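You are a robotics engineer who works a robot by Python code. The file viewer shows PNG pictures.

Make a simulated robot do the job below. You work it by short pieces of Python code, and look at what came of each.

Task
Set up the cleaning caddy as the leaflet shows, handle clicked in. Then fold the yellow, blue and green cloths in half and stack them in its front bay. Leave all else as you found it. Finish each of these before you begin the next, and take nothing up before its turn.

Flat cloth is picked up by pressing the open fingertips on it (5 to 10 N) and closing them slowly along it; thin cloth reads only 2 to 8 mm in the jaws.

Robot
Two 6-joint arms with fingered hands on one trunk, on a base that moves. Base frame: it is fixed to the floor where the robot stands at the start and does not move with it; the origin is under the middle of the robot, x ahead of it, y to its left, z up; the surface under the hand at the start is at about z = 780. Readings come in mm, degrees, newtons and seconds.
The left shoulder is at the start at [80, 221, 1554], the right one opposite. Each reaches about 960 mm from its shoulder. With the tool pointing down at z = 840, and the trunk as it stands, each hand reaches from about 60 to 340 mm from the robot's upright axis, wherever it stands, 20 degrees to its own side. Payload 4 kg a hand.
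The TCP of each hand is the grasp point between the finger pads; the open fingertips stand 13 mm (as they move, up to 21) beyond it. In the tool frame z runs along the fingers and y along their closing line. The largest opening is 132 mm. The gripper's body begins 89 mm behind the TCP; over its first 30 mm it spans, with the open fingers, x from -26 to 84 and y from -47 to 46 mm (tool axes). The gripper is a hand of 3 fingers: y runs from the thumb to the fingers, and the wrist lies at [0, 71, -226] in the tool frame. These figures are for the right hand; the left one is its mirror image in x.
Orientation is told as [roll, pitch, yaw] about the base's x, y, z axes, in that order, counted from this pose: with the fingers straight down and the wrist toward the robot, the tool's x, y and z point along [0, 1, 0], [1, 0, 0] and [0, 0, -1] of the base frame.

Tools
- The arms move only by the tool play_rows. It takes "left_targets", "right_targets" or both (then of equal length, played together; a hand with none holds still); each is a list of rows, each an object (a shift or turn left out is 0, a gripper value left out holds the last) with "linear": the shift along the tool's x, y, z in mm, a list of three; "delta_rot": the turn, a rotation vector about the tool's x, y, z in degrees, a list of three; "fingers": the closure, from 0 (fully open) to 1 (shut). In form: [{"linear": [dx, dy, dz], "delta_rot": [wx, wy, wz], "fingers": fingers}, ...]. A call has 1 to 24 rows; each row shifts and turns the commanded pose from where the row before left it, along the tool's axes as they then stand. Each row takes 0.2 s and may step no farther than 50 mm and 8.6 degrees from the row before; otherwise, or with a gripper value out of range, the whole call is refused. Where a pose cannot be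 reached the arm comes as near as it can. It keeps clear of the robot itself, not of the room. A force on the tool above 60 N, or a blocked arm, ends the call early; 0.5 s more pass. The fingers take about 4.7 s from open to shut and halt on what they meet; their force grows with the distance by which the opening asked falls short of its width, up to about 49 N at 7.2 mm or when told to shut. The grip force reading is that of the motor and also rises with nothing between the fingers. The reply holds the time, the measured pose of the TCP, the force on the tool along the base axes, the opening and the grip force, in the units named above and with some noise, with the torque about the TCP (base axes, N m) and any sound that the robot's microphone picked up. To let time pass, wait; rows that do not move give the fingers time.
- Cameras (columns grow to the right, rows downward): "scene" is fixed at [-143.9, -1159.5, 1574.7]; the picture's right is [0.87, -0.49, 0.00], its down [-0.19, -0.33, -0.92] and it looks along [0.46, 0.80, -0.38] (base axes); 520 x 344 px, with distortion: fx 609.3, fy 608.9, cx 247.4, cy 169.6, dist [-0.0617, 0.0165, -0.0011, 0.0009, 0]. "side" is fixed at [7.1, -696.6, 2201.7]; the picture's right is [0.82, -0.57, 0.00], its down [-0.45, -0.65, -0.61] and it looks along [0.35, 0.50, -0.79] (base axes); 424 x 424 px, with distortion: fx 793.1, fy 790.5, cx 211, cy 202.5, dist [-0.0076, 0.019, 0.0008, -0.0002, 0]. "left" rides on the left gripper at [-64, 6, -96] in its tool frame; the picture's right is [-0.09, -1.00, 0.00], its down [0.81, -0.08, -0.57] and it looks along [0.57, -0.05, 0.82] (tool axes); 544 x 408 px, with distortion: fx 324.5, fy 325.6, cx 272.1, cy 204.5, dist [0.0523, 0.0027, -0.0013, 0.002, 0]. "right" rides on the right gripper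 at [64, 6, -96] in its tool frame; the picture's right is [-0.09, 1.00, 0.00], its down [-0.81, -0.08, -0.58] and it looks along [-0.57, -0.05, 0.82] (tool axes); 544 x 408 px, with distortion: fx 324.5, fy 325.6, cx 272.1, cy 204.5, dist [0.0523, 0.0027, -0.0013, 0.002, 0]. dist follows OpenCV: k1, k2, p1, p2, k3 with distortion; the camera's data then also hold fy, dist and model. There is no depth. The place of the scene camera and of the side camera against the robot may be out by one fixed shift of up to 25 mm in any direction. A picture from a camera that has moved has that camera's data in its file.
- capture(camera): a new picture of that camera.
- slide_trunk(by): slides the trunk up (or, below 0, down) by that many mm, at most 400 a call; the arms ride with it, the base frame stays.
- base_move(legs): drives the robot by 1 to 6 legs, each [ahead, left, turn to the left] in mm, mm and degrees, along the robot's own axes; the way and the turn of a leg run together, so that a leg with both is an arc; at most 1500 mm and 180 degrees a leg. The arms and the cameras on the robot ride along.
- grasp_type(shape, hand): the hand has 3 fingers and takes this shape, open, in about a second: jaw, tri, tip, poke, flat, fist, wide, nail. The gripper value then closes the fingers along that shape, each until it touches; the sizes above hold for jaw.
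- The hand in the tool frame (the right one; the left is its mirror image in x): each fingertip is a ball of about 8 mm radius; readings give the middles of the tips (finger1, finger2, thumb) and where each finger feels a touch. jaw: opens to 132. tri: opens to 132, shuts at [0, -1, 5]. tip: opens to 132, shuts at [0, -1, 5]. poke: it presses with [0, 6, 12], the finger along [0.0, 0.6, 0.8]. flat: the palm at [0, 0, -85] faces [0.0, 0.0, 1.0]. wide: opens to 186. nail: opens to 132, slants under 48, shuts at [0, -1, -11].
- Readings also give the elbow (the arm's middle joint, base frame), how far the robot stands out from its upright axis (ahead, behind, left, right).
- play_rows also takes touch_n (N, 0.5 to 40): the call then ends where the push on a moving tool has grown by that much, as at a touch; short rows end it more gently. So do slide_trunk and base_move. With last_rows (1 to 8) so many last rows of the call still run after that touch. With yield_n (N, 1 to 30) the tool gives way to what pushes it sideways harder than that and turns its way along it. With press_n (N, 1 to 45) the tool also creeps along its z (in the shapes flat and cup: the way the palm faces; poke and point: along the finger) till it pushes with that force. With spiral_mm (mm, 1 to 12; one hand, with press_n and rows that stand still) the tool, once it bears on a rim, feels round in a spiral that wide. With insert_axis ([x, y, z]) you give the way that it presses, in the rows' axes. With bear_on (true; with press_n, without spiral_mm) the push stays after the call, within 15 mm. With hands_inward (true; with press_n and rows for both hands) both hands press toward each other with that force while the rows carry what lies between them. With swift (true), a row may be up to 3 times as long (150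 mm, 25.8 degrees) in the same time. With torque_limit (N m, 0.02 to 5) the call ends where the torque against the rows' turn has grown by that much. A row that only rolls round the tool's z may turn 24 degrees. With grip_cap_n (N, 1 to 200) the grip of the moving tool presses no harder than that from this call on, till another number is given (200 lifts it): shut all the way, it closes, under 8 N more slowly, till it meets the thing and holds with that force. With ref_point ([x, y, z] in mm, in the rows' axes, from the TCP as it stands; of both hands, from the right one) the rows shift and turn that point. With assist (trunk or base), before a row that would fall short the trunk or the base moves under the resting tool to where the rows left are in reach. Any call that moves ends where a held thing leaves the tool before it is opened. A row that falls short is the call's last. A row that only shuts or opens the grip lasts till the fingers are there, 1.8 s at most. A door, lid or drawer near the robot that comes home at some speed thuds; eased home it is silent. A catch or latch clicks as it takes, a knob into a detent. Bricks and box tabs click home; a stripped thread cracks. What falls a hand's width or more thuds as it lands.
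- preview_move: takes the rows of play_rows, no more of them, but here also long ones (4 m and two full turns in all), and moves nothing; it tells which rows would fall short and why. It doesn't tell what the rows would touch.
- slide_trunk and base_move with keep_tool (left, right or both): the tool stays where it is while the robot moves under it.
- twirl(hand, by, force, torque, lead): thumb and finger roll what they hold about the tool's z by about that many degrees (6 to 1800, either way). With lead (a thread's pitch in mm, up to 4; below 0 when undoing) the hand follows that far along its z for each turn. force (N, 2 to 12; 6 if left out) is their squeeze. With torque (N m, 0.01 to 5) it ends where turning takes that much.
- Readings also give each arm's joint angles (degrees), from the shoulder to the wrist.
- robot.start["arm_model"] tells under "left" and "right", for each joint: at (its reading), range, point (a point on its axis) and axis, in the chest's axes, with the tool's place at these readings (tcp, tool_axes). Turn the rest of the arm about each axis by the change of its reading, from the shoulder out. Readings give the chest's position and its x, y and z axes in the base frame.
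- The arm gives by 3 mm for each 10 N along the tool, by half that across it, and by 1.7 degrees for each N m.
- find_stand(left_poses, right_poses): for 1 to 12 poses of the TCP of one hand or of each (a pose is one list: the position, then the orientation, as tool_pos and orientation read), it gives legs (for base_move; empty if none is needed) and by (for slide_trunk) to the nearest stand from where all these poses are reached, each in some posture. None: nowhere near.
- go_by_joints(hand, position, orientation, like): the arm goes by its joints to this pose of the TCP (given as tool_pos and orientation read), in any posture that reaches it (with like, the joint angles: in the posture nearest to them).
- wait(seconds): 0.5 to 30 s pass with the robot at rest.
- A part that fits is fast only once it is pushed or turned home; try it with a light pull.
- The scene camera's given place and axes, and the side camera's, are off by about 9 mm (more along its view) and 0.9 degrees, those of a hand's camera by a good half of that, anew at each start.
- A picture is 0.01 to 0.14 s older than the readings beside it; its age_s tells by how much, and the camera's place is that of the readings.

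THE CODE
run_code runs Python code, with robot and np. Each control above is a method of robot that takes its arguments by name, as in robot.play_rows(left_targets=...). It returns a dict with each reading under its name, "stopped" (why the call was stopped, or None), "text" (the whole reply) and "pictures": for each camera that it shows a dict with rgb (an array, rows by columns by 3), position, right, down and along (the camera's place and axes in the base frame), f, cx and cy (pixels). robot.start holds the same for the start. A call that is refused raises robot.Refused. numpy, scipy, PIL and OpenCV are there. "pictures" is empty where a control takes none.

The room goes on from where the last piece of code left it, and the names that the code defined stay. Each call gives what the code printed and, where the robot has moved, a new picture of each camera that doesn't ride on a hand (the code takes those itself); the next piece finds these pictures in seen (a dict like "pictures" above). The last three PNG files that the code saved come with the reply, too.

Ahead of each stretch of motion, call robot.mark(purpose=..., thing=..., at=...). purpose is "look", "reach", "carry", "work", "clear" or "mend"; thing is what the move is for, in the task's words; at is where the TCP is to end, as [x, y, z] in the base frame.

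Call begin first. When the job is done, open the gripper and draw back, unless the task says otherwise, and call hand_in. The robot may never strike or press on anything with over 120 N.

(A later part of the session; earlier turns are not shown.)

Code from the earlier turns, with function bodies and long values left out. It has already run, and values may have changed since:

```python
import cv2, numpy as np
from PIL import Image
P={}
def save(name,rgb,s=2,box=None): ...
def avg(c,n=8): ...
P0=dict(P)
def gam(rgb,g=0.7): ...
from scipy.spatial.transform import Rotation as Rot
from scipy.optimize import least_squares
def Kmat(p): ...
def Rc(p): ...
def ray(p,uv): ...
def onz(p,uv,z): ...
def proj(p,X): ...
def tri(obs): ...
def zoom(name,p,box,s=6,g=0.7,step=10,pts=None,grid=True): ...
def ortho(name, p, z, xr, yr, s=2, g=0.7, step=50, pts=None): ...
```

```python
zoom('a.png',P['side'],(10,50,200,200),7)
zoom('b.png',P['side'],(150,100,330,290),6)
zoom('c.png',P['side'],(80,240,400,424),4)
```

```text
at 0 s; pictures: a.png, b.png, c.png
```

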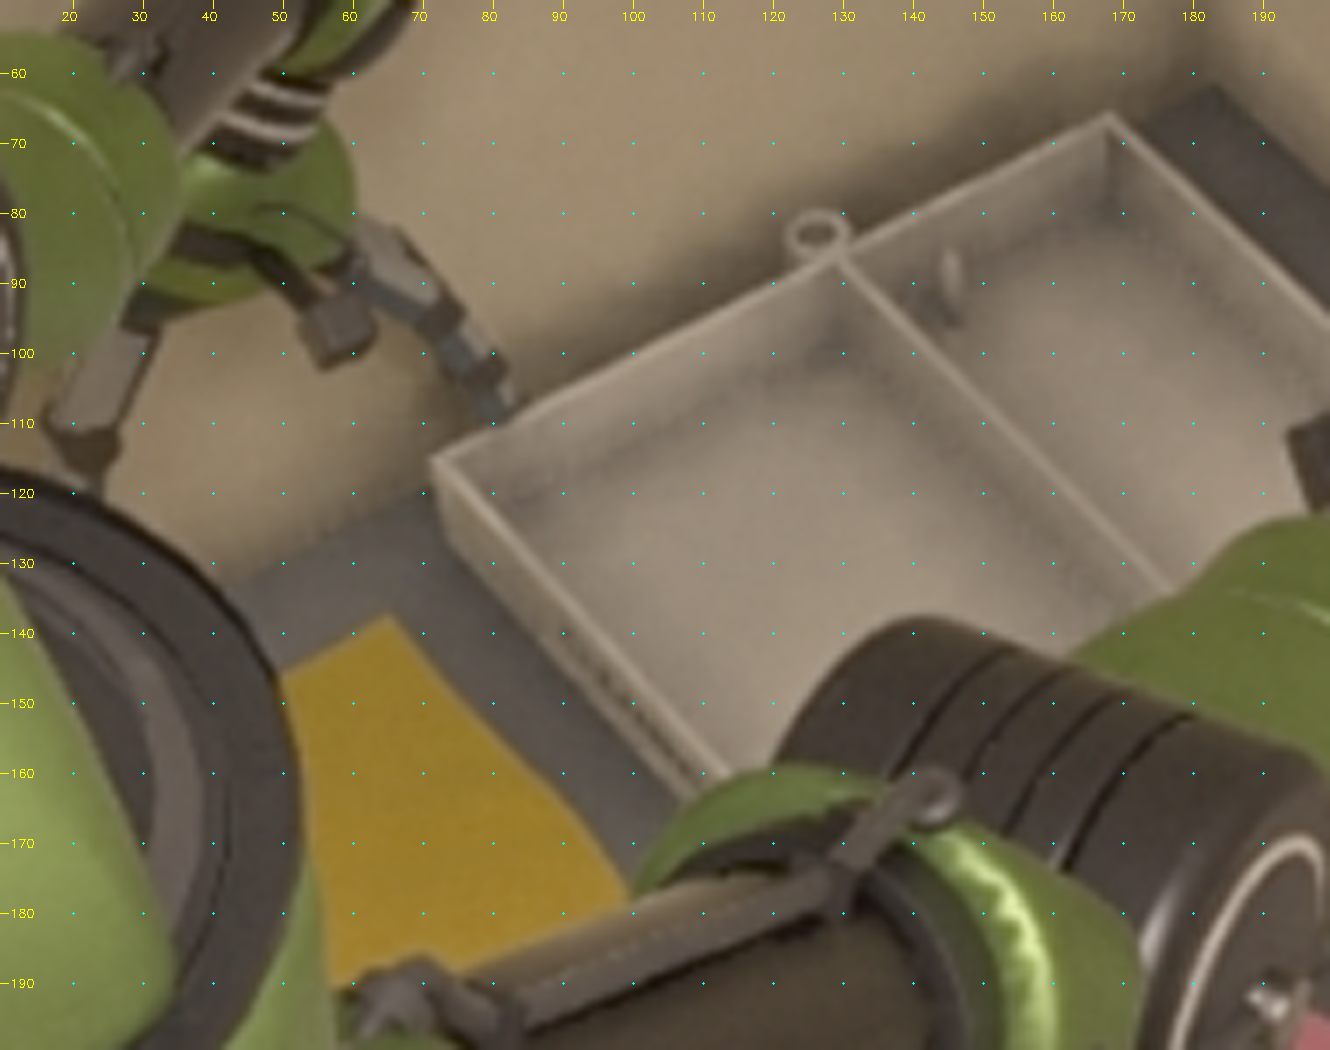

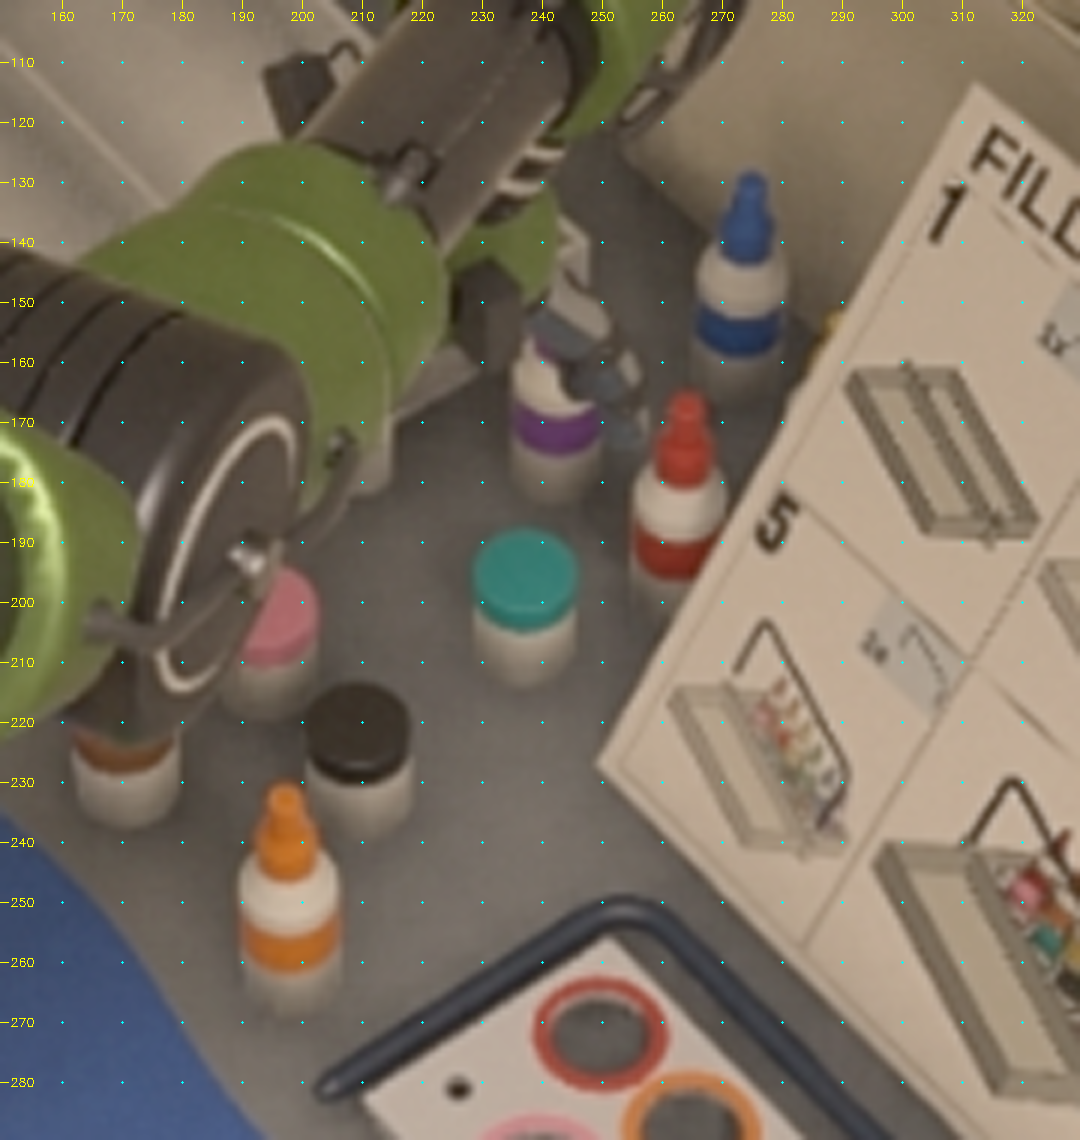

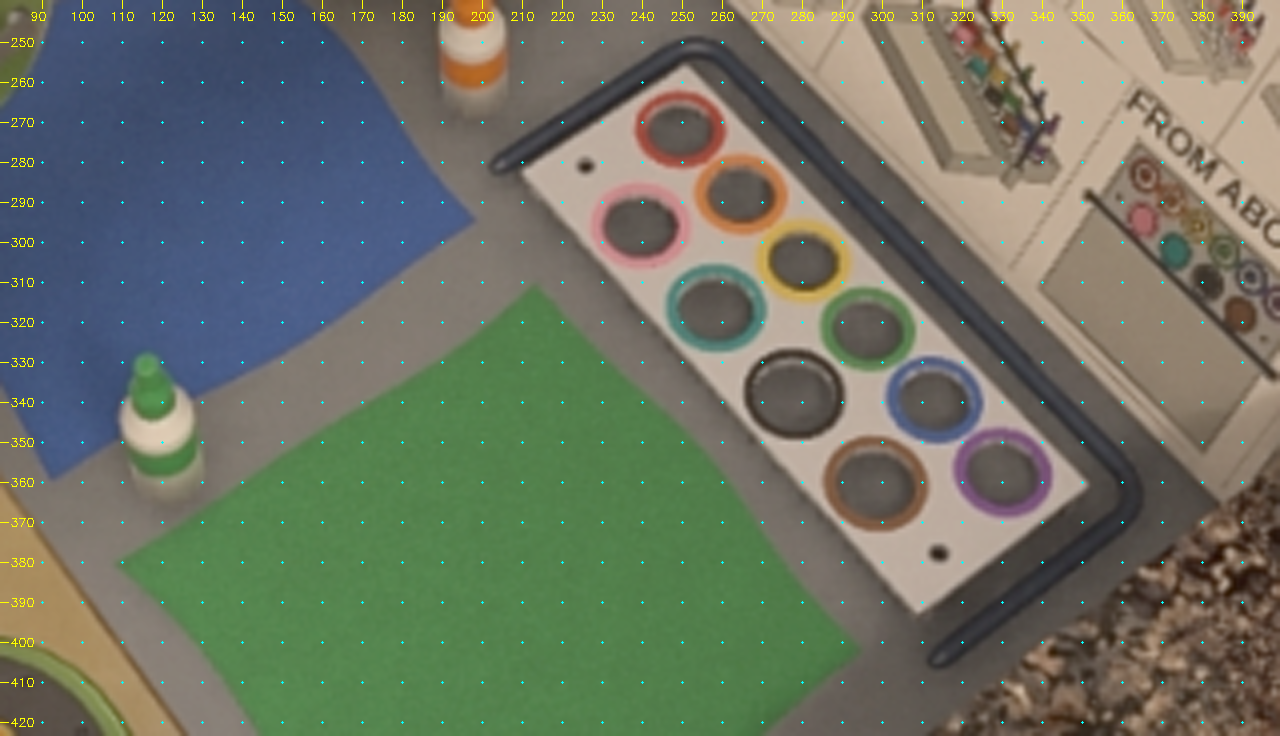

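```python
zoom('a.png',P['right'],(160,20,400,350),4,step=20)
zoom('b.png',P['right'],(0,0,544,408),2,step=20,g=0.5)
zoom('c.png',P['left'],(0,0,544,408),2,step=20,g=0.5)
```

```text
at 0 s; pictures: a.png, b.png, c.png
```

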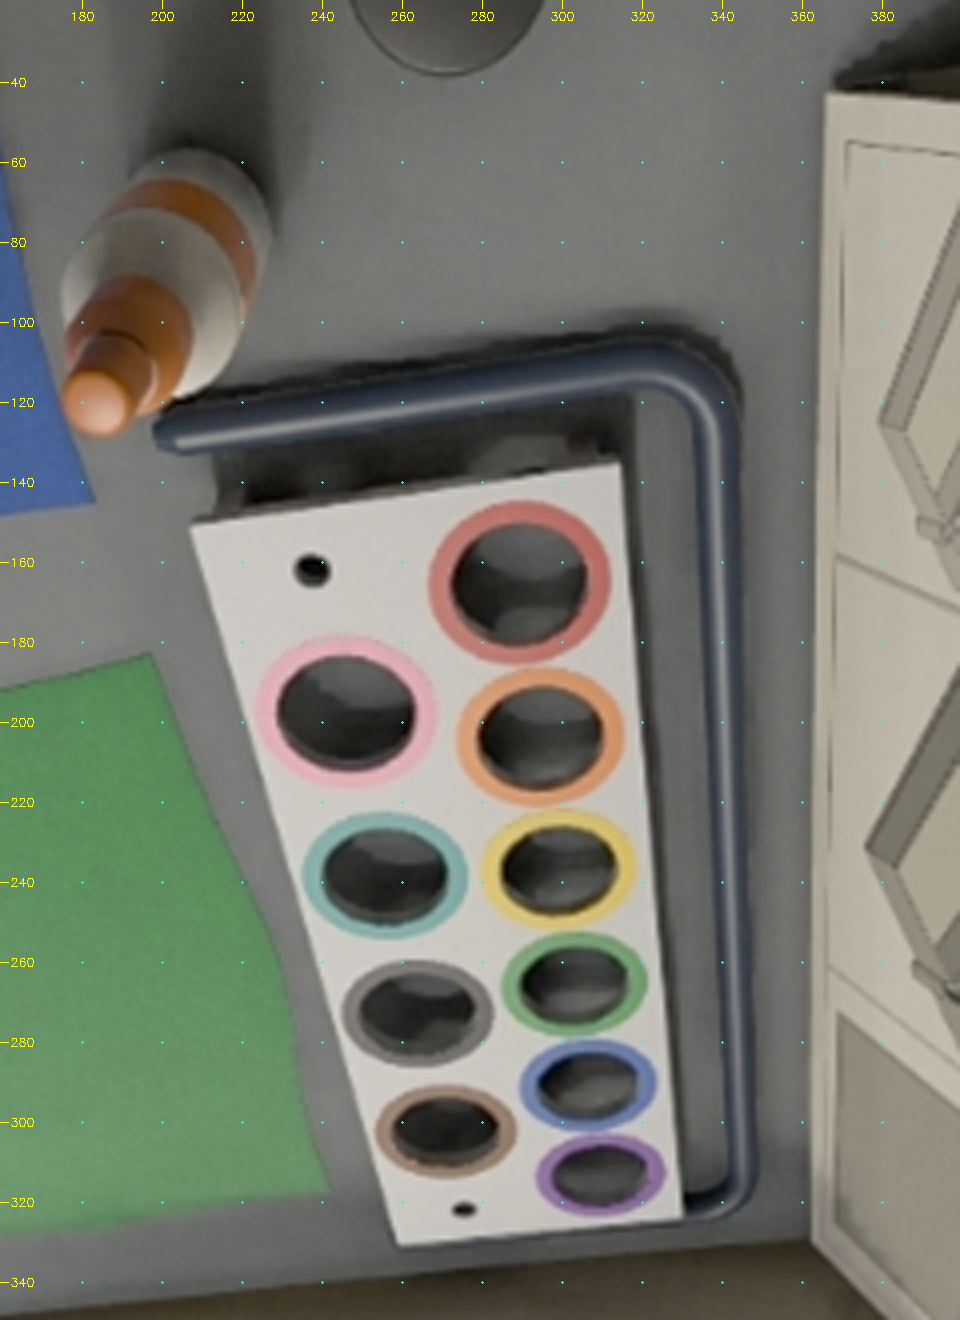

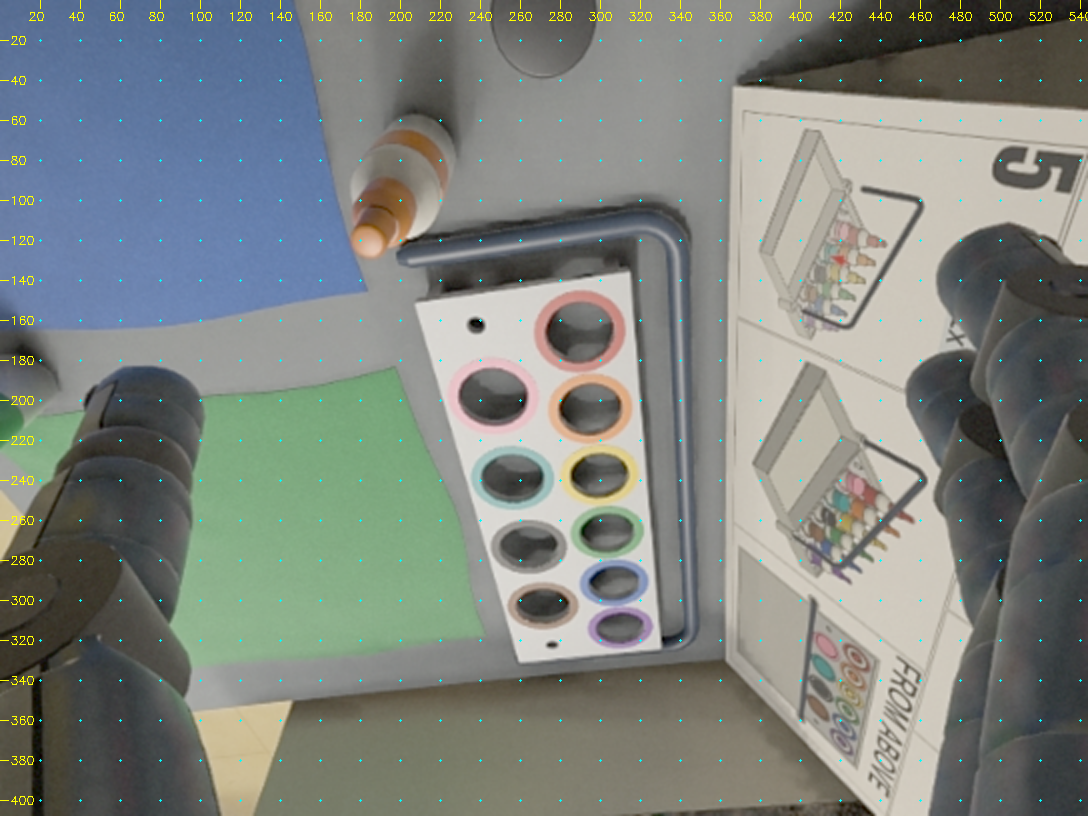

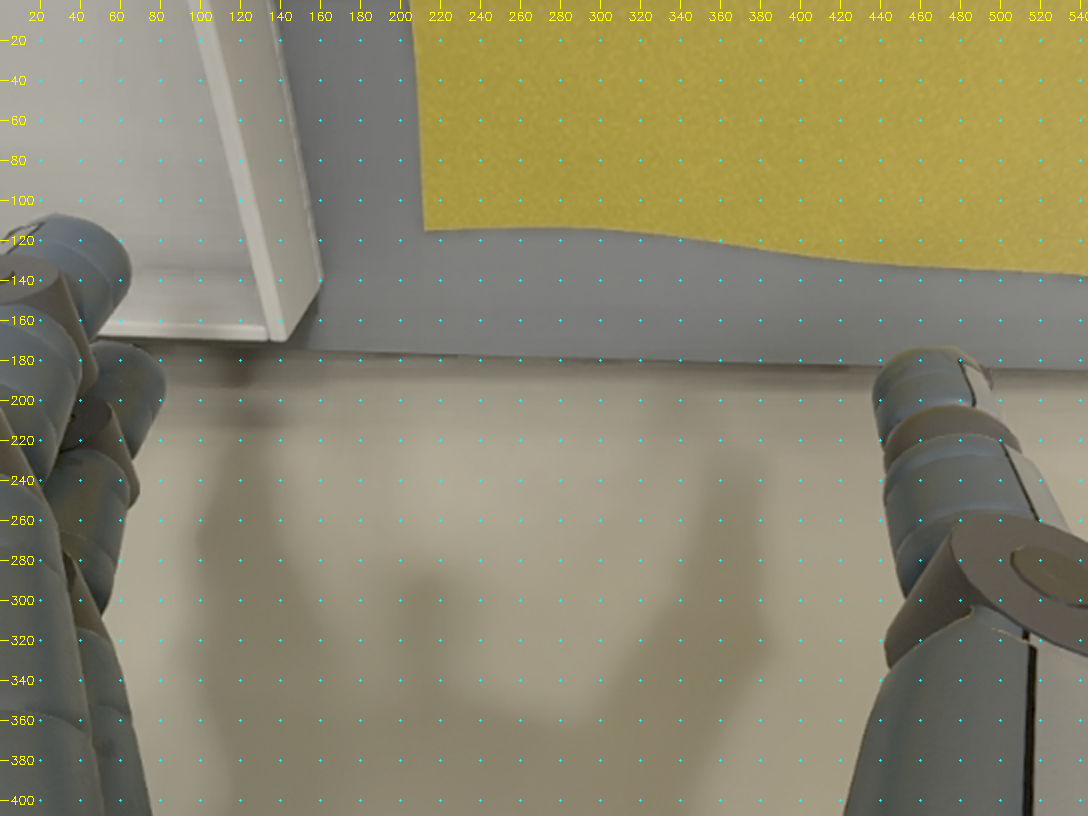

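```python
R0=np.array([[0,1,0],[1,0,0],[0,0,-1.]]).T
def Rtool(o): return Rot.from_euler('xyz',o,degrees=True).as_matrix()@R0
def ori(R): return Rot.from_matrix(R@R0.T).as_euler('xyz',degrees=True)
S=robot.start
def tipsW(r,h): return np.array(r[h+'_tool_pos'])+np.array(r[h+'_fingertips'])@Rtool(r[h+'_orientation']).T
corr={c:np.zeros(6) for c in ['scene','side','left','right']}
def fix(p,c,cr=None):
    cr=corr[c] if cr is None else cr
    R=Rc(p); q=dict(p); q['position']=np.array(p['position'])+R@cr[:3]
    R2=R@Rot.from_rotvec(np.radians(cr[3:])).as_matrix()
    q['right'],q['down'],q['along']=R2.T; return q
IM={'scene0':('scene',P0['scene']),'side0':('side',P0['side']),'L0':('left',P0['left']),'R0':('right',P0['right'])}
def z(box,s,x,y): return (box[0]+(x+.5)/s-.5, box[1]+(y+.5)/s-.5)
sa=lambda x,y:('scene0',z((30,100),7,x,y)); sb=lambda x,y:('scene0',z((170,110),6,x,y)); sc=lambda x,y:('scene0',z((50,200),6,x,y))
da=lambda x,y:('side0',z((10,50),7,x,y)); db=lambda x,y:('side0',z((150,100),6,x,y)); dc=lambda x,y:('side0',z((80,240),4,x,y))
ra=lambda x,y:('R0',z((160,20),4,x,y)); rb=lambda x,y:('R0',z((0,0),2,x,y)); lb=lambda x,y:('L0',z((0,0),2,x,y))
OBS={
'Y_fl':[sa(700,538),da(388,613),lb(424,231)],
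'Y_fr':[sa(915,749)],'Y_nl':[sa(143,659)],'Y_nr':[sa(307,901)],
'B_fl':[sa(987,787)],'B_nl':[sa(373,950)],
'B_fr':[sc(988,308),dc(477,220),ra(95,502)],
'B_nr':[sc(406,486),dc(51,480)],
'G_fl':[sc(1048,358),dc(535,284),ra(151,652)],
'G_nl':[sc(465,551),dc(115,564)],
'G_fr':[dc(863,650),ra(331,1190)],
'pl_nl':[sb(325,788),dc(521,172),ra(190,527)],
'pl_fl':[sb(541,720),dc(686,65),ra(619,463)],
'pl_nr':[dc(918,614),ra(397,1246)],
'pl_fr':[dc(1089,485),ra(683,1217)],
'pl_hl':[sb(404,786),dc(586,166),ra(312,570)],
'pl_hr':[dc(939,553),ra(464,1209)],
'h_red':[sb(524,762),dc(680,129),ra(520,583)],
'h_orange':[sb(592,812),dc(741,194),ra(541,737)],
'h_yellow':[sb(662,863),dc(803,261),ra(559,869)],
'h_green':[sb(737,917),dc(868,329),ra(575,984)],
'h_blue':[sb(815,974),dc(934,400),ra(588,1085)],
'h_purple':[dc(1003,473),ra(601,1175)],
'h_pink':[sb(463,832),dc(641,226),ra(347,711)],
'h_teal':[sb(547,896),dc(716,308),ra(386,876)],
'h_black':[sb(637,964),dc(794,394),ra(418,1013)],
'h_brown':[dc(876,483),ra(446,1132)],
'leaf_bl':[sb(546,661),db(594,764),ra(826,92)],
'leaf_tl':[sb(829,57),db(975,80)],
't_orange':[sb(277,525),db(285,796),ra(97,402)],
't_green':[sc(537,231),dc(146,362)],
't_red':[sb(622,373),db(687,403)],
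't_blue':[sb(687,290),db(751,183)],
't_teal':[sb(497,517),db(525,568)],
't_black':[sb(353,579),db(358,722)],
'c_nl':[sa(747,431),da(429,459),lb(283,341)],
'c_nlb':[sa(750,505),lb(323,280)],
'c_fl':[da(1109,112)],
'sockL':[sa(1053,352),da(818,233)],
'tab_fl':[da(1215,84)],
}
tl=tipsW(S,'left'); tr=tipsW(S,'right')
KNOWN=[(tl[2],sa(452,392),0.7),(tl[0],sa(793,338),0.7),(tr[2],sb(222,294),0.7),(tr[1],sb(552,235),0.7),(tr[0],sb(522,220),1.5),(tl[0],da(497,408),1.5),(tr[1],db(625,433),1.5),
 (tr[2],rb(146,420),5),(tr[0],rb(1000,285),5),(tr[1],rb(957,400),5),(tl[2],lb(932,400),5),(tl[0],lb(68,275),5),(tl[1],lb(113,392),5)]
for X,(im,uv),s in KNOWN: print(im,proj(IM[im][1],X),np.array(uv))
ZG={'cloth':[k for k in OBS if k[:2] in('Y_','B_','G_')],'plate':[k for k in OBS if k[:2]=='h_' or k[:3]=='pl_'],'btop':['t_orange','t_green','t_red','t_blue'],'jtop':['t_teal','t_black']}
ZP={'cloth':(782,4)}
PT={}
def BA(verbose=True):
    names=[k for k in OBS if len(OBS[k])>=2 or any(k in g for g in ZG.values())]
    cams=list(corr); gs=list(ZG)
    X0=[]
    for k in names:
        if k in PT: X0.append(PT[k]); continue
        ob=[(fix(IM[o[0]][1],IM[o[0]][0]),o[1]) for o in OBS[k]]
        X0.append(tri(ob)[0] if len(ob)>1 else onz(ob[0][0],ob[0][1],790))
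    X0=np.array(X0); idx={k:i for i,k in enumerate(names)}
    z0=[np.mean([X0[idx[k],2] for k in ZG[g]]) for g in gs]
    x0=np.r_[np.concatenate([corr[c] for c in cams]),z0,X0.ravel()]
    byim={}
    for k in names:
        for o in OBS[k]: byim.setdefault(o[0],[]).append((idx[k],o[1],o[2] if len(o)>2 else (0.4 if IM[o[0]][0] in('scene','side') else 0.8)))
    def res(x,show=False):
        cr={c:x[6*i:6*i+6] for i,c in enumerate(cams)}; zz=x[24:24+len(gs)]; X=x[24+len(gs):].reshape(-1,3)
        r=[]; fx={im:fix(IM[im][1],IM[im][0],cr[IM[im][0]]) for im in IM}
        for im,l in byim.items():
            e=proj(fx[im],X[[a[0] for a in l]])-np.array([a[1] for a in l])
            r.append((e/np.array([a[2] for a in l])[:,None]).ravel())
            if show:
                print(im,'rms',np.sqrt((e**2).mean()).round(2),[(names[a[0]],q.round(1).tolist()) for a,q in zip(l,e) if np.linalg.norm(q)>2.5*a[2]])
        for Xk,(im,uv),s in KNOWN:
            e=proj(fx[im],Xk)-uv; r.append(e/s)
            if show and np.linalg.norm(e)>1.5*s: print('known',im,e)
        for c in cams:
            r.append(cr[c]/(np.array([14,14,18,.6,.6,.6]) if c in('scene','side') else np.array([3,3,4,.4,.4,.4])))
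        for g,zv in zip(gs,zz):
            r.append((X[[idx[k] for k in ZG[g]],2]-zv)/0.5)
            if g in ZP: r.append([(zv-ZP[g][0])/ZP[g][1]])
        return np.concatenate(r)
    sol=least_squares(res,x0,loss='soft_l1',f_scale=2,x_scale='jac',max_nfev=40)
    x=sol.x
    for i,c in enumerate(cams): corr[c]=x[6*i:6*i+6]
    X=x[24+len(gs):].reshape(-1,3)
    for k in names: PT[k]=X[idx[k]]
    res(x,True)
    for c in cams: print(c,np.round(corr[c],2).tolist())
    print(dict(zip(gs,x[24:24+len(gs)].round(1))))
    if verbose:
        for k in names: print(k,PT[k])
BA()
```

```text
scene0 [106.9 164.7] [ 94.1 155.6]
scene0 [154.  157.5] [142.9 147.9]
scene0 [219.4 169. ] [206.6 158.6]
scene0 [273.3 160.1] [261.6 148.8]
scene0 [268.2 157.5] [256.6 146.2]
side0 [ 78.3 113.3] [ 80.6 107.9]
side0 [251.6 177.3] [253.8 171.8]
R0 [ 69.2 206.4] [ 72.8 209.8]
R0 [491.6 137.7] [499.8 142.2]
R0 [473.7 200.9] [478.2 199.8]
L0 [471.1 205.5] [465.8 199.8]
L0 [ 45.9 138.5] [ 33.8 137.2]
L0 [ 68.  198.1] [ 56.2 195.8]
scene0 rms 0.13 []
side0 rms 0.11 []
L0 rms 0.07 []
R0 rms 0.21 []
scene [14.01, 10.12, 14.33, -0.65, 0.58, 0.41]
side [4.35, 3.51, 13.52, -0.28, -0.32, 0.03]
left [2.31, 0.81, 1.59, -0.1, 0.12, 0.12]
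right [-1.45, -0.69, 0.39, -0.1, 0.14, 0.28]
{'cloth': np.float64(783.0), 'plate': np.float64(803.2), 'btop': np.float64(893.9), 'jtop': np.float64(830.5)}
Y_fl [439.4 558.6 783.1]
Y_fr [441.6 312.3 783. ]
Y_nl [188.1 560.6 783. ]
Y_nr [189.6 309.3 783. ]
B_fl [453.2 266.  783. ]
B_nl [200.5 258.8 783. ]
B_fr [460.5  15.3 783. ]
B_nr [208.3  10.7 782.9]
G_fl [463.9 -31.8 782.8]
G_nl [212.1 -44.5 783.1]
G_fr [ 479.3 -280.5  783. ]
pl_nl [488.5  15.7 803.3]
pl_fl [596.2  21.5 803.1]
pl_nr [ 504.6 -287.2  803.4]
pl_fr [ 613.  -281.6  803.2]
pl_hl [517.4   0.5 803.2]
pl_hr [ 532.  -268.6  803.3]
h_red [570.2  -8.5 803.3]
h_orange [572.9 -57.6 803.2]
h_yellow [ 575.3 -106.5  803.2]
h_green [ 578.2 -155.4  803.3]
h_blue [ 580.6 -204.4  803.3]
h_purple [ 583.3 -253.6  803.2]
h_pink [520.  -44.  803.1]
h_teal [ 523.3 -103.8  803.2]
h_black [ 526.5 -163.6  803.3]
h_brown [ 529.8 -223.6  803.3]
leaf_bl [643.4  94.3 785.9]
leaf_tl [ 796.5  104.7 1044.1]
t_orange [502.3  81.  894. ]
t_green [258.5 -17.7 893.8]
t_red [715.  143.6 893.9]
t_blue [797.9 215.3 893.8]
t_teal [654.4 155.  830.4]
t_black [565.6 131.9 830.5]
c_nl [472.4 578.4 822.9]
c_nlb [470.9 576.  787.4]
sockL [636.1 597.8 823. ]
at 0 s; pictures: none, as the robot has not moved
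```

```python
def F(im): return fix(IM[im][1],IM[im][0])
def oz(o,zv): return onz(F(o[0]),o[1],zv)
def T(*os): return tri([(F(o[0]),o[1]) for o in os])
for n,o,zv in [('c_fl',da(1109,112),823),('c_nr',sa(1075,680),823),('c_nrb',sa(1078,770),781),('c_fr',db(588,232),823),('c_fr',sb(572,388),823),('sockR',sb(385,450),823),('divL',da(840,258),823),('tab_fl',da(1215,84),781),('tab_nl',sa(65,652),781),('tab_n',sc(650,858),781),('tab_n',dc(185,732),781),('tab_l',lb(600,358),781),
  ('tab_r',rb(292,700),781),('tab_r',rb(726,660),781),('leaf_br',rb(727,660),786),('tab back',db(625,150),781),
  ('t_purple',sb(538,323),894),('t_yellow',db(838,322),894),('t_brown',sb(170,570),830.5),('t_pink',sb(291,526),830.5),('t_pink',db(266,604),830.5),
  ('hand_l',ra(155,435),787),('hand_l',dc(494,168),787),('hand_r',dc(930,664),787),('hand_bar',ra(712,600),787),('hand_bar',ra(738,1100),787),('hand_leg',ra(400,408),787),('hand_leg',dc(1030,583),787),('hand_bar',dc(900,228),787)]:
    print(n,oz(o,zv))
print('pinL',T(sb(143,246),da(950,248)))
print('pinR',oz(sb(401,415),826),oz(sb(401,415),822),oz(sb(401,415),830))
zoom('a.png',P0['scene'],(0,0,520,344),2,step=20)
zoom('b.png',P0['side'],(0,0,424,424),2,step=20)
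zoom('c.png',P0['scene'],(205,220,285,290),14,g=0.55)
```

```text
c_fl [753.7 591.9 823. ]
c_nr [491.8 261.4 823. ]
c_nrb [492.6 264.8 781. ]
c_fr [773.8 280.3 823. ]
c_fr [771.9 278.9 823. ]
sockR [653.7 260.9 823. ]
divL [636.3 582.5 823. ]
tab_fl [816.9 622.  781. ]
tab_nl [161.1 589.4 781. ]
tab_n [ 204.  -238.4  781. ]
tab_n [ 197.7 -134.9  781. ]
tab_l [377.8 600.  781. ]
tab_r [ 301.  -352.6  781. ]
tab_r [ 669.  -334.1  781. ]
leaf_br [ 668.1 -326.6  786. ]
tab back [835.6 337.9 781. ]
t_purple [712.3 214.7 894. ]
t_yellow [782.7 143.3 894. ]
t_brown [499.2 181.9 830.5]
t_pink [567.4 194.6 830.5]
t_pink [568.  194.3 830.5]
hand_l [481.3  33.4 787. ]
hand_l [483.6  34.4 787. ]
hand_r [ 499.6 -304.7  787. ]
hand_bar [622.1 -27.8 787. ]
hand_bar [ 635.4 -237.2  787. ]
hand_leg [543.5  34.5 787. ]
hand_leg [ 563.9 -299.9  787. ]
hand_bar [ 634.2 -112.5  787. ]
pinL (array([668.9, 562.7, 825.6]), [0.14, 0.2])
pinR [677.8 287.7 826. ] [682.1 295.6 822. ] [673.4 279.8 830. ]
at 0 s; pictures: a.png, b.png, c.png
```

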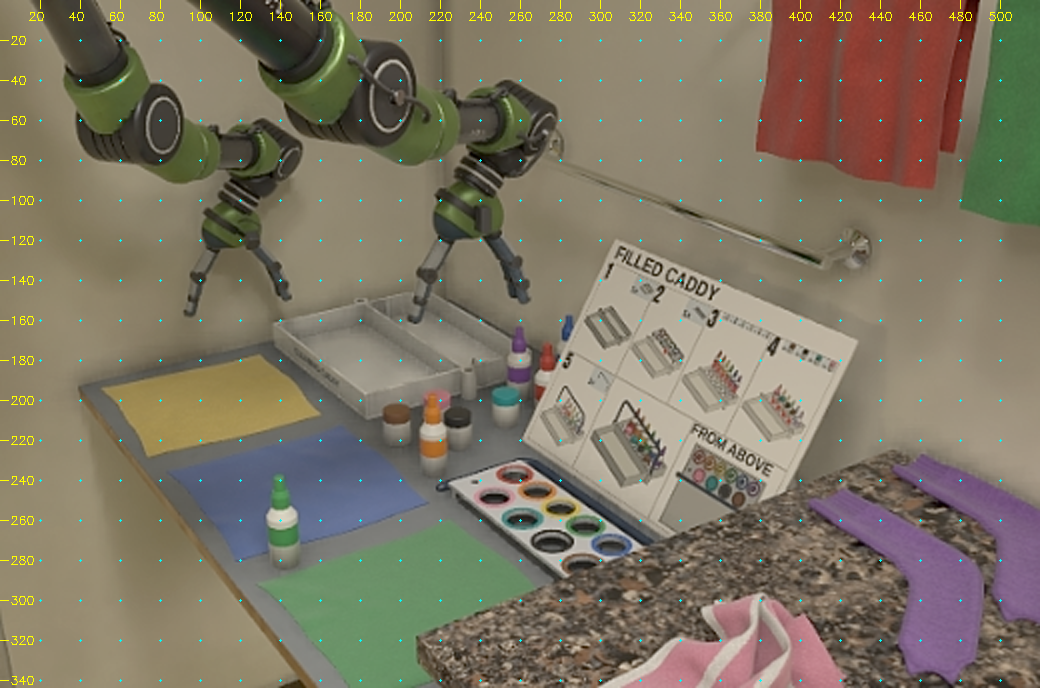

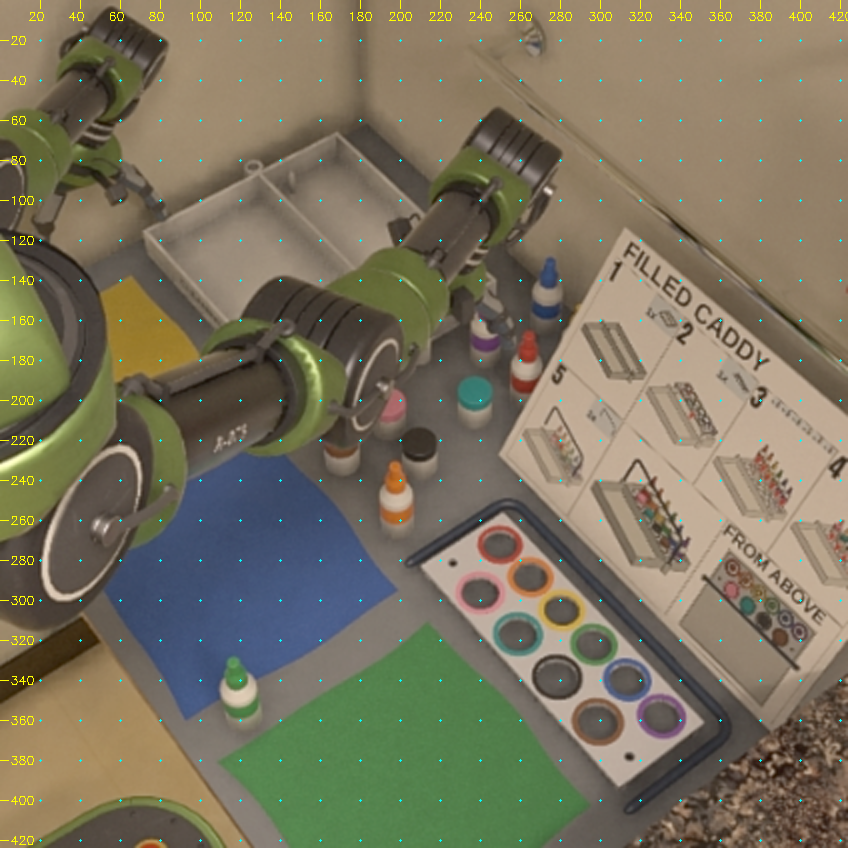

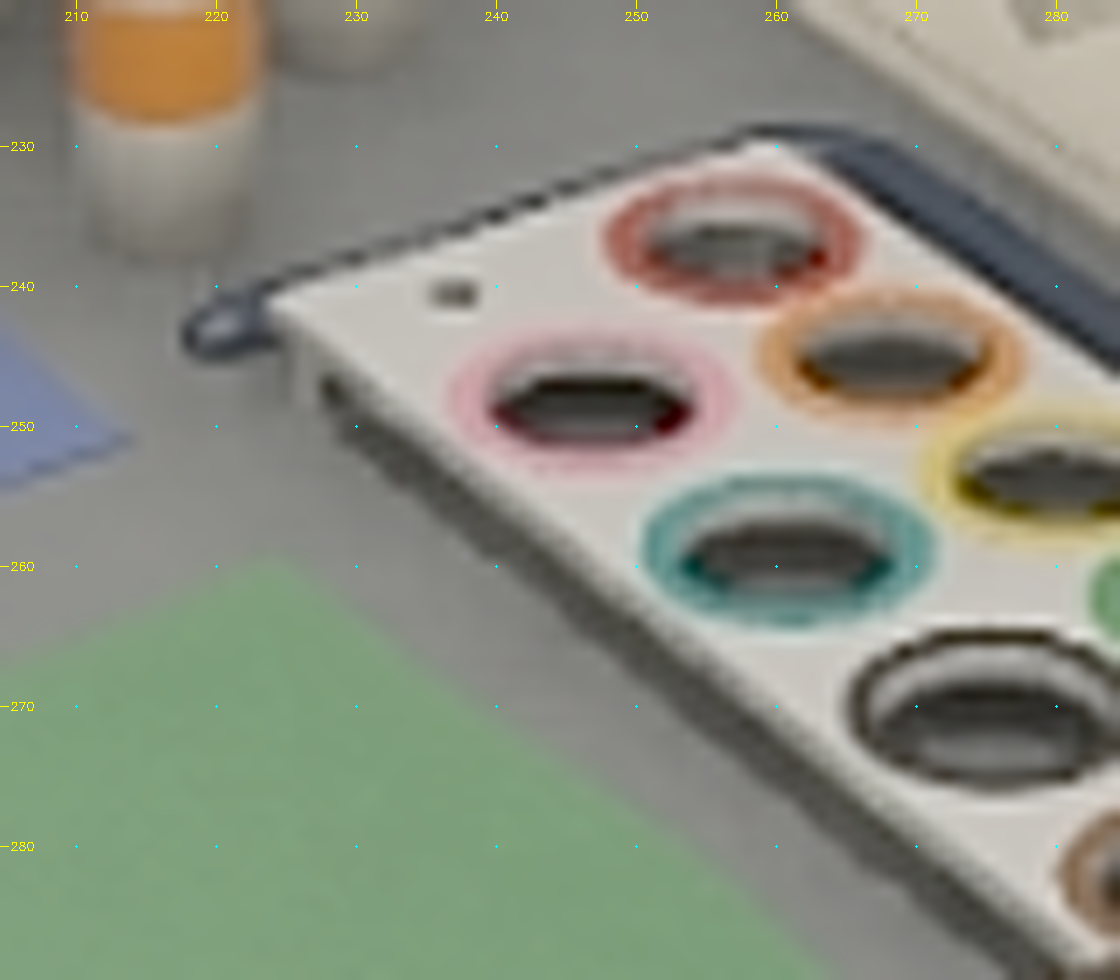

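```python
s2=lambda x,y:('scene0',z((0,0),2,x,y)); d2=lambda x,y:('side0',z((0,0),2,x,y))
print('bar mount L',T(s2(553,146),d2(532,35)))
def onplane(o,n,d):
    p=F(o[0]); r=ray(p,o[1])[0]; t=(d-np.dot(n,p['position']))/np.dot(n,r); return p['position']+t*r
# bar as the meet of two planes
def plane(o1,o2):
    p=F(o1[0]); n=np.cross(ray(p,o1[1])[0],ray(p,o2[1])[0]); n/=np.linalg.norm(n); return n,n@p['position']
n,d=plane(d2(480,52),d2(845,366))
for o in [s2(580,175),s2(700,218),s2(822,264)]: print('bar',onplane(o,n,d))
nw=np.array([1,0.052,0]); dw=817+0.052*622
print('mount R',onplane(s2(857,248),nw,dw),'towel',onplane(s2(757,152),nw,dw-60),onplane(s2(935,188),nw,dw-60),'counter back',onplane(s2(895,448),nw,dw))
nr=np.array([-0.05,1,0]); dr=-352.6-0.05*301
print('counter',onplane(s2(418,638),nr,dr),onplane(s2(895,448),nr,dr),onplane(d2(848,668),nr,dr),onplane(d2(632,847),nr,dr))
print('leaf tr',onplane(s2(858,342),nr,-316-0.05*820))
AM=S['arm_model']
def fk(h,q,chest_p,chest_R):
    m=AM[h]; R=np.eye(3); t=np.zeros(3); pts=[];axs=[]
    for i in range(7):
        p=np.array(m['point'][i]); a=np.array(m['axis'][i])
        pts.append(R@p+t); axs.append(R@a)
        if i==2: continue
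        a=a/np.linalg.norm(a); th=np.radians(q[i]-m['at'][i])
        K=np.array([[0,-a[2],a[1]],[a[2],0,-a[0]],[-a[1],a[0],0]]); Ri=np.eye(3)+np.sin(th)*K+(1-np.cos(th))*K@K
        t=t+R@(p-Ri@p); R=R@Ri
    tcp=R@np.array(m['tcp'])+t; Rt=R@np.array(m['tool_axes']).T
    return chest_R@tcp+chest_p, chest_R@Rt, np.array(pts)@chest_R.T+chest_p, np.array(axs)@chest_R.T
def chest(r): return np.array(r['chest position']),np.array(r['chest axes']).T
for h in ['left','right']:
    p,R,pts,axs=fk(h,S[h+'_joint angles'],*chest(S)); print(h,p,S[h+'_tool_pos'],'\n',pts,'\n',np.round((pts-p)@R,1))
allp=np.r_[fk('left',S['left_joint angles'],*chest(S))[2],fk('right',S['right_joint angles'],*chest(S))[2]]
zoom('a.png',F('scene0'),(0,0,300,170),4,pts=proj(F('scene0'),allp))
zoom('b.png',F('side0'),(0,0,300,330),3,pts=proj(F('side0'),allp),step=20)
```

```text
bar mount L (array([ 836.4,  321.3, 1119.7]), [0.52, 0.74])
bar [ 786.   178.  1116.3]
bar [ 791.2  -71.6 1121.4]
bar [ 797.9 -269.8 1122.1]
mount R [ 862.7 -257.2 1125.4] towel [ 797.4 -154.8 1220. ] [ 809.9 -394.7 1235.9] counter back [ 867.2 -343.9  913. ]
counter [ 260.6 -354.6  892.5] [ 892.7 -323.   896.5] [ 738.1 -330.7  855.1] [ 472.  -344.   821.6]
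leaf tr [ 816.6 -316.2 1043.7]
left [403.8 543.6 888.5] [406.7, 545.5, 886.6] 
 [[  80.   220.9 1657.9]
 [  80.   220.9 1554.3]
 [ 114.6  249.2 1451.1]
 [ 222.2  337.3 1225.3]
 [ 298.5  399.7 1164.6]
 [ 474.3  543.6 1114.2]
 [ 429.4  543.6 1060.5]] 
 [[-322.4 -323.  -769.9]
 [-322.4 -323.1 -666.3]
 [-294.2 -288.7 -563.1]
 [-206.2 -181.3 -337.1]
 [-143.8 -105.  -276.3]
 [   0.    70.8 -225.6]
 [  -0.    25.8 -172. ]]
right [ 557.7   87.1 1005.6] [560.9, 88.9, 1004.2] 
 [[  80.  -220.8 1658. ]
 [  80.  -220.8 1554.4]
 [ 150.7 -181.2 1476.3]
 [ 338.6  -75.7 1321.7]
 [ 427.8  -25.7 1267.2]
 [ 628.2   86.8 1231.3]
 [ 583.3   86.9 1177.6]] 
 [[-307.6 -476.7 -653.3]
 [-307.7 -476.8 -549.7]
 [-268.1 -406.2 -471.6]
 [-162.6 -218.6 -316.5]
 [-112.6 -129.5 -261.9]
 [   0.1   70.7 -225.7]
 [   0.    25.8 -172. ]]
at 0 s; pictures: a.png, b.png
```

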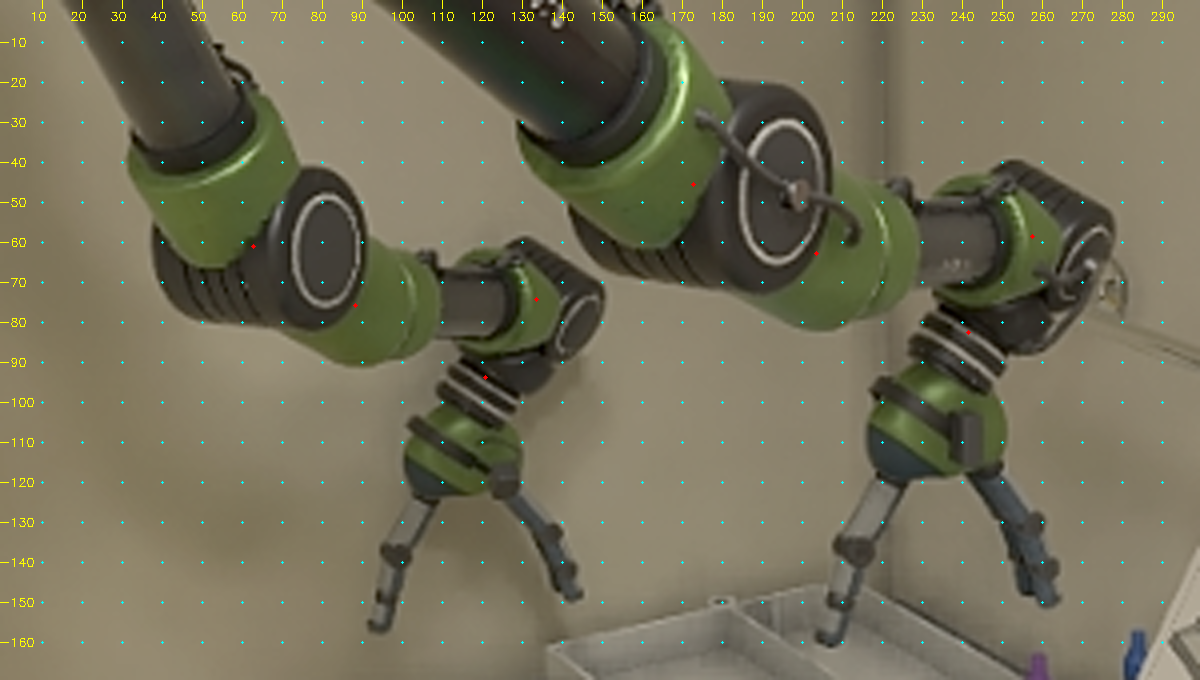

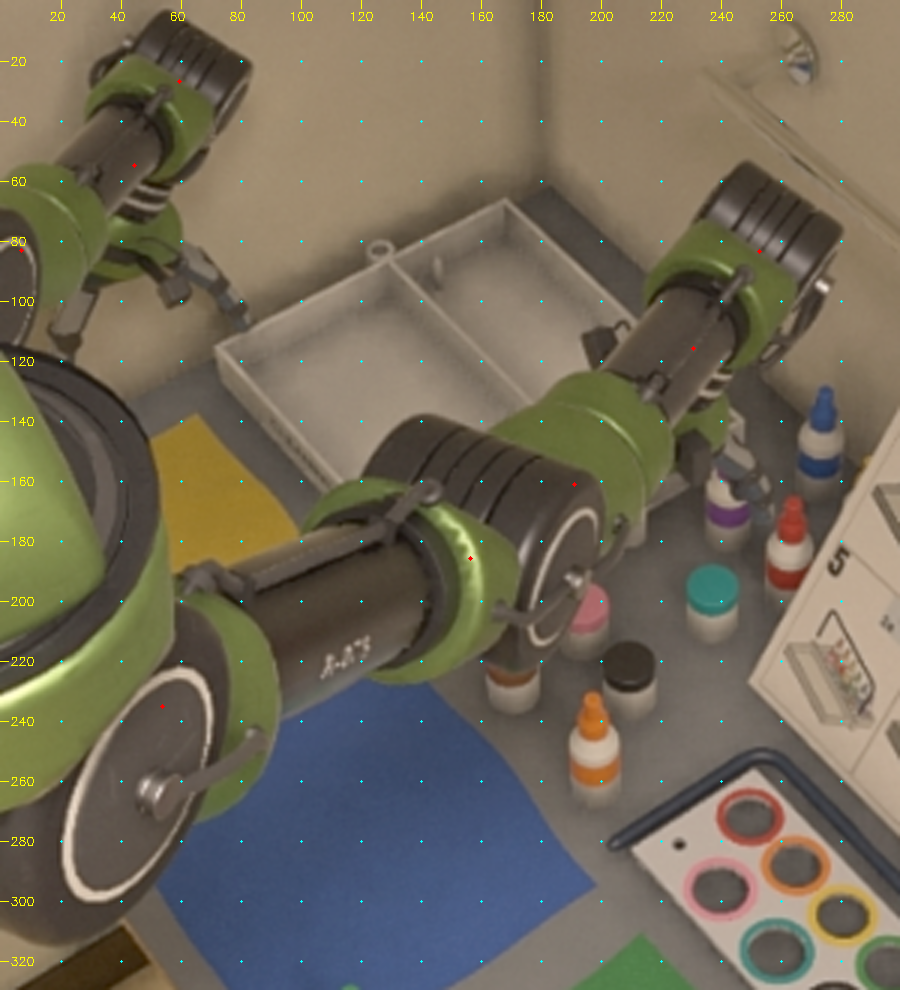

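```python
J=[0,1,3,4,5,6]
def ik(h,p,R,q0,cp,cR,it=60,lim=True):
    q=np.array(q0,float); rg=np.array(AM[h]['range'])
    for _ in range(it):
        t,Rt,pts,axs=fk(h,q,cp,cR)
        e=np.r_[np.array(p)-t,200*Rot.from_matrix(R@Rt.T).as_rotvec()]
        if np.linalg.norm(e)<0.3: break
        Jm=np.array([np.r_[np.cross(axs[i],t-pts[i]),200*axs[i]] for i in J]).T
        dq=np.degrees(Jm.T@np.linalg.solve(Jm@Jm.T+25*np.eye(6),e)); m=np.abs(dq).max()
        if m>20: dq*=20/m
        q[J]+=dq
        if lim: q=np.clip(q,rg[:,0],rg[:,1])
    return q,np.linalg.norm(e)
def ikall(h,p,R,cp,cR):
    out=[]
    sh=cp+cR@np.array(AM[h]['point'][1]); d=cR.T@(np.array(p)-sh); az=np.degrees(np.arctan2(d[1],d[0]))*(1 if h=='left' else -1)
    for r5,p5,r6 in [(0,-60,0),(0,-60,120),(0,-60,-120),(100,60,0),(-100,60,0),(0,50,120),(0,50,-120),(100,-60,-120),(-100,-60,120),(100,-60,120),(-100,-60,-120)]:
        q,e=ik(h,p,R,[az,30,0,70,r5,p5,r6],cp,cR)
        if e<1 and not any(np.abs(q-o).max()<3 for o in out): out.append(q)
    return out
def spheres(h,q,cp,cR,op=40):
    t,R,pts,axs=fk(h,q,cp,cR); L=[]
    def cap(n,a,b,r1,r2,k=5):
        for u in np.linspace(0,1,k): L.append((n,a+(b-a)*u,r1+(r2-r1)*u))
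    cap('upper',pts[1],pts[3],70,62,6); cap('elbow',pts[3]-axs[3]*35,pts[3]+axs[3]*35,64,64,3)
    cap('fore',pts[4],pts[5],54,42,6); cap('wrist',pts[5]-axs[5]*25,pts[5]+axs[5]*25,41,41,3)
    cap('flange',pts[5],pts[6],38,36,3)
    sx=1 if h=='right' else -1; W=lambda x,y,z_:t+R@np.array([sx*x,y,z_])
    L.append(('palm',W(0,0,-125),47)); L.append(('cam',W(66,6,-104),22))
    for x,sg in[(12,1),(-12,1),(0,-1)]:
        cap('fing',W(x,sg*30,-90),W(x,sg*max(op/2+12,38),-45),11,12,3); cap('fing',W(x,sg*max(op/2+12,38),-45),W(x,sg*(op/2+8),5),12,8,4)
    return L
def segd(P_,a,b):
    a=np.array(a,float);b=np.array(b,float);u=np.clip((P_-a)@(b-a)/((b-a)@(b-a)),0,1); return np.linalg.norm(P_-a-u[:,None]*(b-a),axis=1)
ca,sa_=np.cos(np.radians(3)),np.sin(np.radians(3)); RY=np.array([[ca,-sa_,0],[sa_,ca,0],[0,0,1]])
def boxd(Q,lo,hi):
    d=np.maximum(np.array(lo)-Q,Q-np.array(hi)); return np.linalg.norm(np.maximum(d,0),axis=1)+np.minimum(d.max(1),0)
def envd(P_):
    Q=P_@RY; D={}
    D['lwall']=(581.4+0.0497*P_[:,0])-P_[:,1]; D['bwall']=(817+0.052*(622-P_[:,1]))-P_[:,0]
    D['bar']=np.minimum(np.minimum(segd(P_,[780,321,1118],[798,-265,1122])-9,segd(P_,[780,321,1118],[836,321,1119])-12),segd(P_,[825,321,1119],[836,321,1119])-28)
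    D['counter']=boxd(Q,[240,-2000,0],[900,-366,897]); D['table']=boxd(Q,[190,-370,750],[900,600,781])
    D['towel']=boxd(Q,[775,-900,1215],[900,-190,1900])
    a=np.array([643.4,94.3,786])@RY; b=np.array([796.5,104.7,1044])@RY
    u=(b-a)[[0,2]]; u/=np.linalg.norm(u); dn=(Q[:,0]-a[0])*(-u[1])+(Q[:,2]-a[2])*u[0]
    dd=np.c_[dn,Q[:,2]-b[2],Q[:,1]-63,-362-Q[:,1]]
    D['leaflet']=np.linalg.norm(np.maximum(dd,0),axis=1)+np.minimum(dd.max(1),0)
    return D
def clear(h,q,cp,cR,op=40,skip=('table',),n=2,extra=None):
    L=spheres(h,q,cp,cR,op); C=np.array([l[1] for l in L]); r=np.array([l[2] for l in L]); out=[]
    D=envd(C)
    if extra: D.update({k:f(C) for k,f in extra.items()})
    for k,d in D.items():
        d=d-r
        if k in skip: d=np.where([l[0]=='fing' for l in L],999,d)
        i=d.argmin(); out.append((int(d[i]),k,L[i][0]))
    return sorted(out)[:n]
cp0,cR0=chest(S)
def tryp(h,name,p,o,dz=0,base=(0,0,0),op=40):
    Rb=Rot.from_euler('z',base[2],degrees=True).as_matrix(); cp=Rb@cp0+[base[0],base[1],dz]; cR=Rb@cR0
    R=Rtool(o) if np.ndim(o)==1 else o
    s=ikall(h,p,R,cp,cR)
    print(h,name,o if np.ndim(o)==1 else ori(o),dz,'NONE' if not s else '')
    for q in s: print('     ',q[J].round(0),clear(h,q,cp,cR,op))
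import time; t0=time.time()
for dz in(-100,-250):
  for yaw in (-120,-90,180):
    for n,p in [('plate',(550,-133,805)),('plateIn',(702,429,810)),('redhole',(722,553,872)),('yellow',(783,143,872))]:
        tryp('left',n,p,[0,0,yaw],dz)
print(time.time()-t0)
ortho('a.png',F('R0'),803.2,(480,640),(-200,50),5,step=20)
```

```text
left plate [0, 0, -120] -100 NONE
left plateIn [0, 0, -120] -100 NONE
left redhole [0, 0, -120] -100 NONE
left yellow [0, 0, -120] -100 NONE
left plate [0, 0, -90] -100 NONE
left plateIn [0, 0, -90] -100 NONE
left redhole [0, 0, -90] -100 NONE
left yellow [0, 0, -90] -100 NONE
left plate [0, 0, 180] -100 
      [ -42.   28.   50.  -33.  -51. -123.] [(65, 'leaflet', 'fing'), (102, 'table', 'palm')]
      [-42.  28.  50. 147.  51.  57.] [(65, 'leaflet', 'fing'), (102, 'table', 'palm')]
left plateIn [0, 0, 180] -100 NONE
left redhole [0, 0, 180] -100 NONE
left yellow [0, 0, 180] -100 NONE
left plate [0, 0, -120] -250 
      [ -44.   37.   60.  -40. -104.  -84.] [(76, 'leaflet', 'fing'), (102, 'table', 'palm')]
      [-44.  37.  59. 140. 104.  96.] [(76, 'leaflet', 'fing'), (102, 'table', 'palm')]
left plateIn [0, 0, -120] -250 
      [  14.   38.   59.  -30.  -69. -130.] [(78, 'bwall', 'palm'), (91, 'bar', 'wrist')]
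      [ 14.  38.  59. 150.  69.  50.] [(78, 'bwall', 'palm'), (91, 'bar', 'wrist')]
left redhole [0, 0, -120] -250 
      [  24.   52.   43.  -25.  -63. -139.] [(11, 'lwall', 'cam'), (51, 'bwall', 'palm')]
      [ 24.  52.  43. 155.  63.  41.] [(11, 'lwall', 'cam'), (51, 'bwall', 'palm')]
left yellow [0, 0, -120] -250 
      [ -12.   59.   30.  -39.  -77. -103.] [(-14, 'bar', 'wrist'), (-11, 'leaflet', 'fing')]
      [-12.  59.  30. 141.  77.  77.] [(-14, 'bar', 'wrist'), (-11, 'leaflet', 'fing')]
left plate [0, 0, -90] -250 NONE
left plateIn [0, 0, -90] -250 
      [  12.   46.   45.  -39.  -83. -100.] [(65, 'bar', 'fore'), (78, 'bwall', 'palm')]
      [ 12.  46.  45. 141.  83.  80.] [(65, 'bar', 'fore'), (78, 'bwall', 'palm')]
left redhole [0, 0, -90] -250 NONE
left yellow [0, 0, -90] -250 NONE
left plate [0, 0, 180] -250 
      [ -42.   25.   80.  -26.  -74. -138.] [(65, 'leaflet', 'fing'), (102, 'table', 'palm')]
      [-42.  25.  80. 154.  74.  42.] [(65, 'leaflet', 'fing'), (102, 'table', 'palm')]
left plateIn [0, 0, 180] -250 
      [ 21.  35.  64.  15. -62. 157.] [(75, 'bwall', 'fing'), (99, 'lwall', 'cam')]
left redhole [0, 0, 180] -250 
      [ 30.  51.  45.  22. -62. 145.] [(-24, 'lwall', 'cam'), (48, 'bwall', 'fing')]
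      [  30.   51.   45. -158.   62.  -35.] [(-24, 'lwall', 'cam'), (48, 'bwall', 'fing')]
left yellow [0, 0, 180] -250 
      [  -7.   45.   56.   -5.  -61. -172.] [(-8, 'leaflet', 'palm'), (8, 'bwall', 'fing')]
9.296374797821045
at 0 s; pictures: a.png
```

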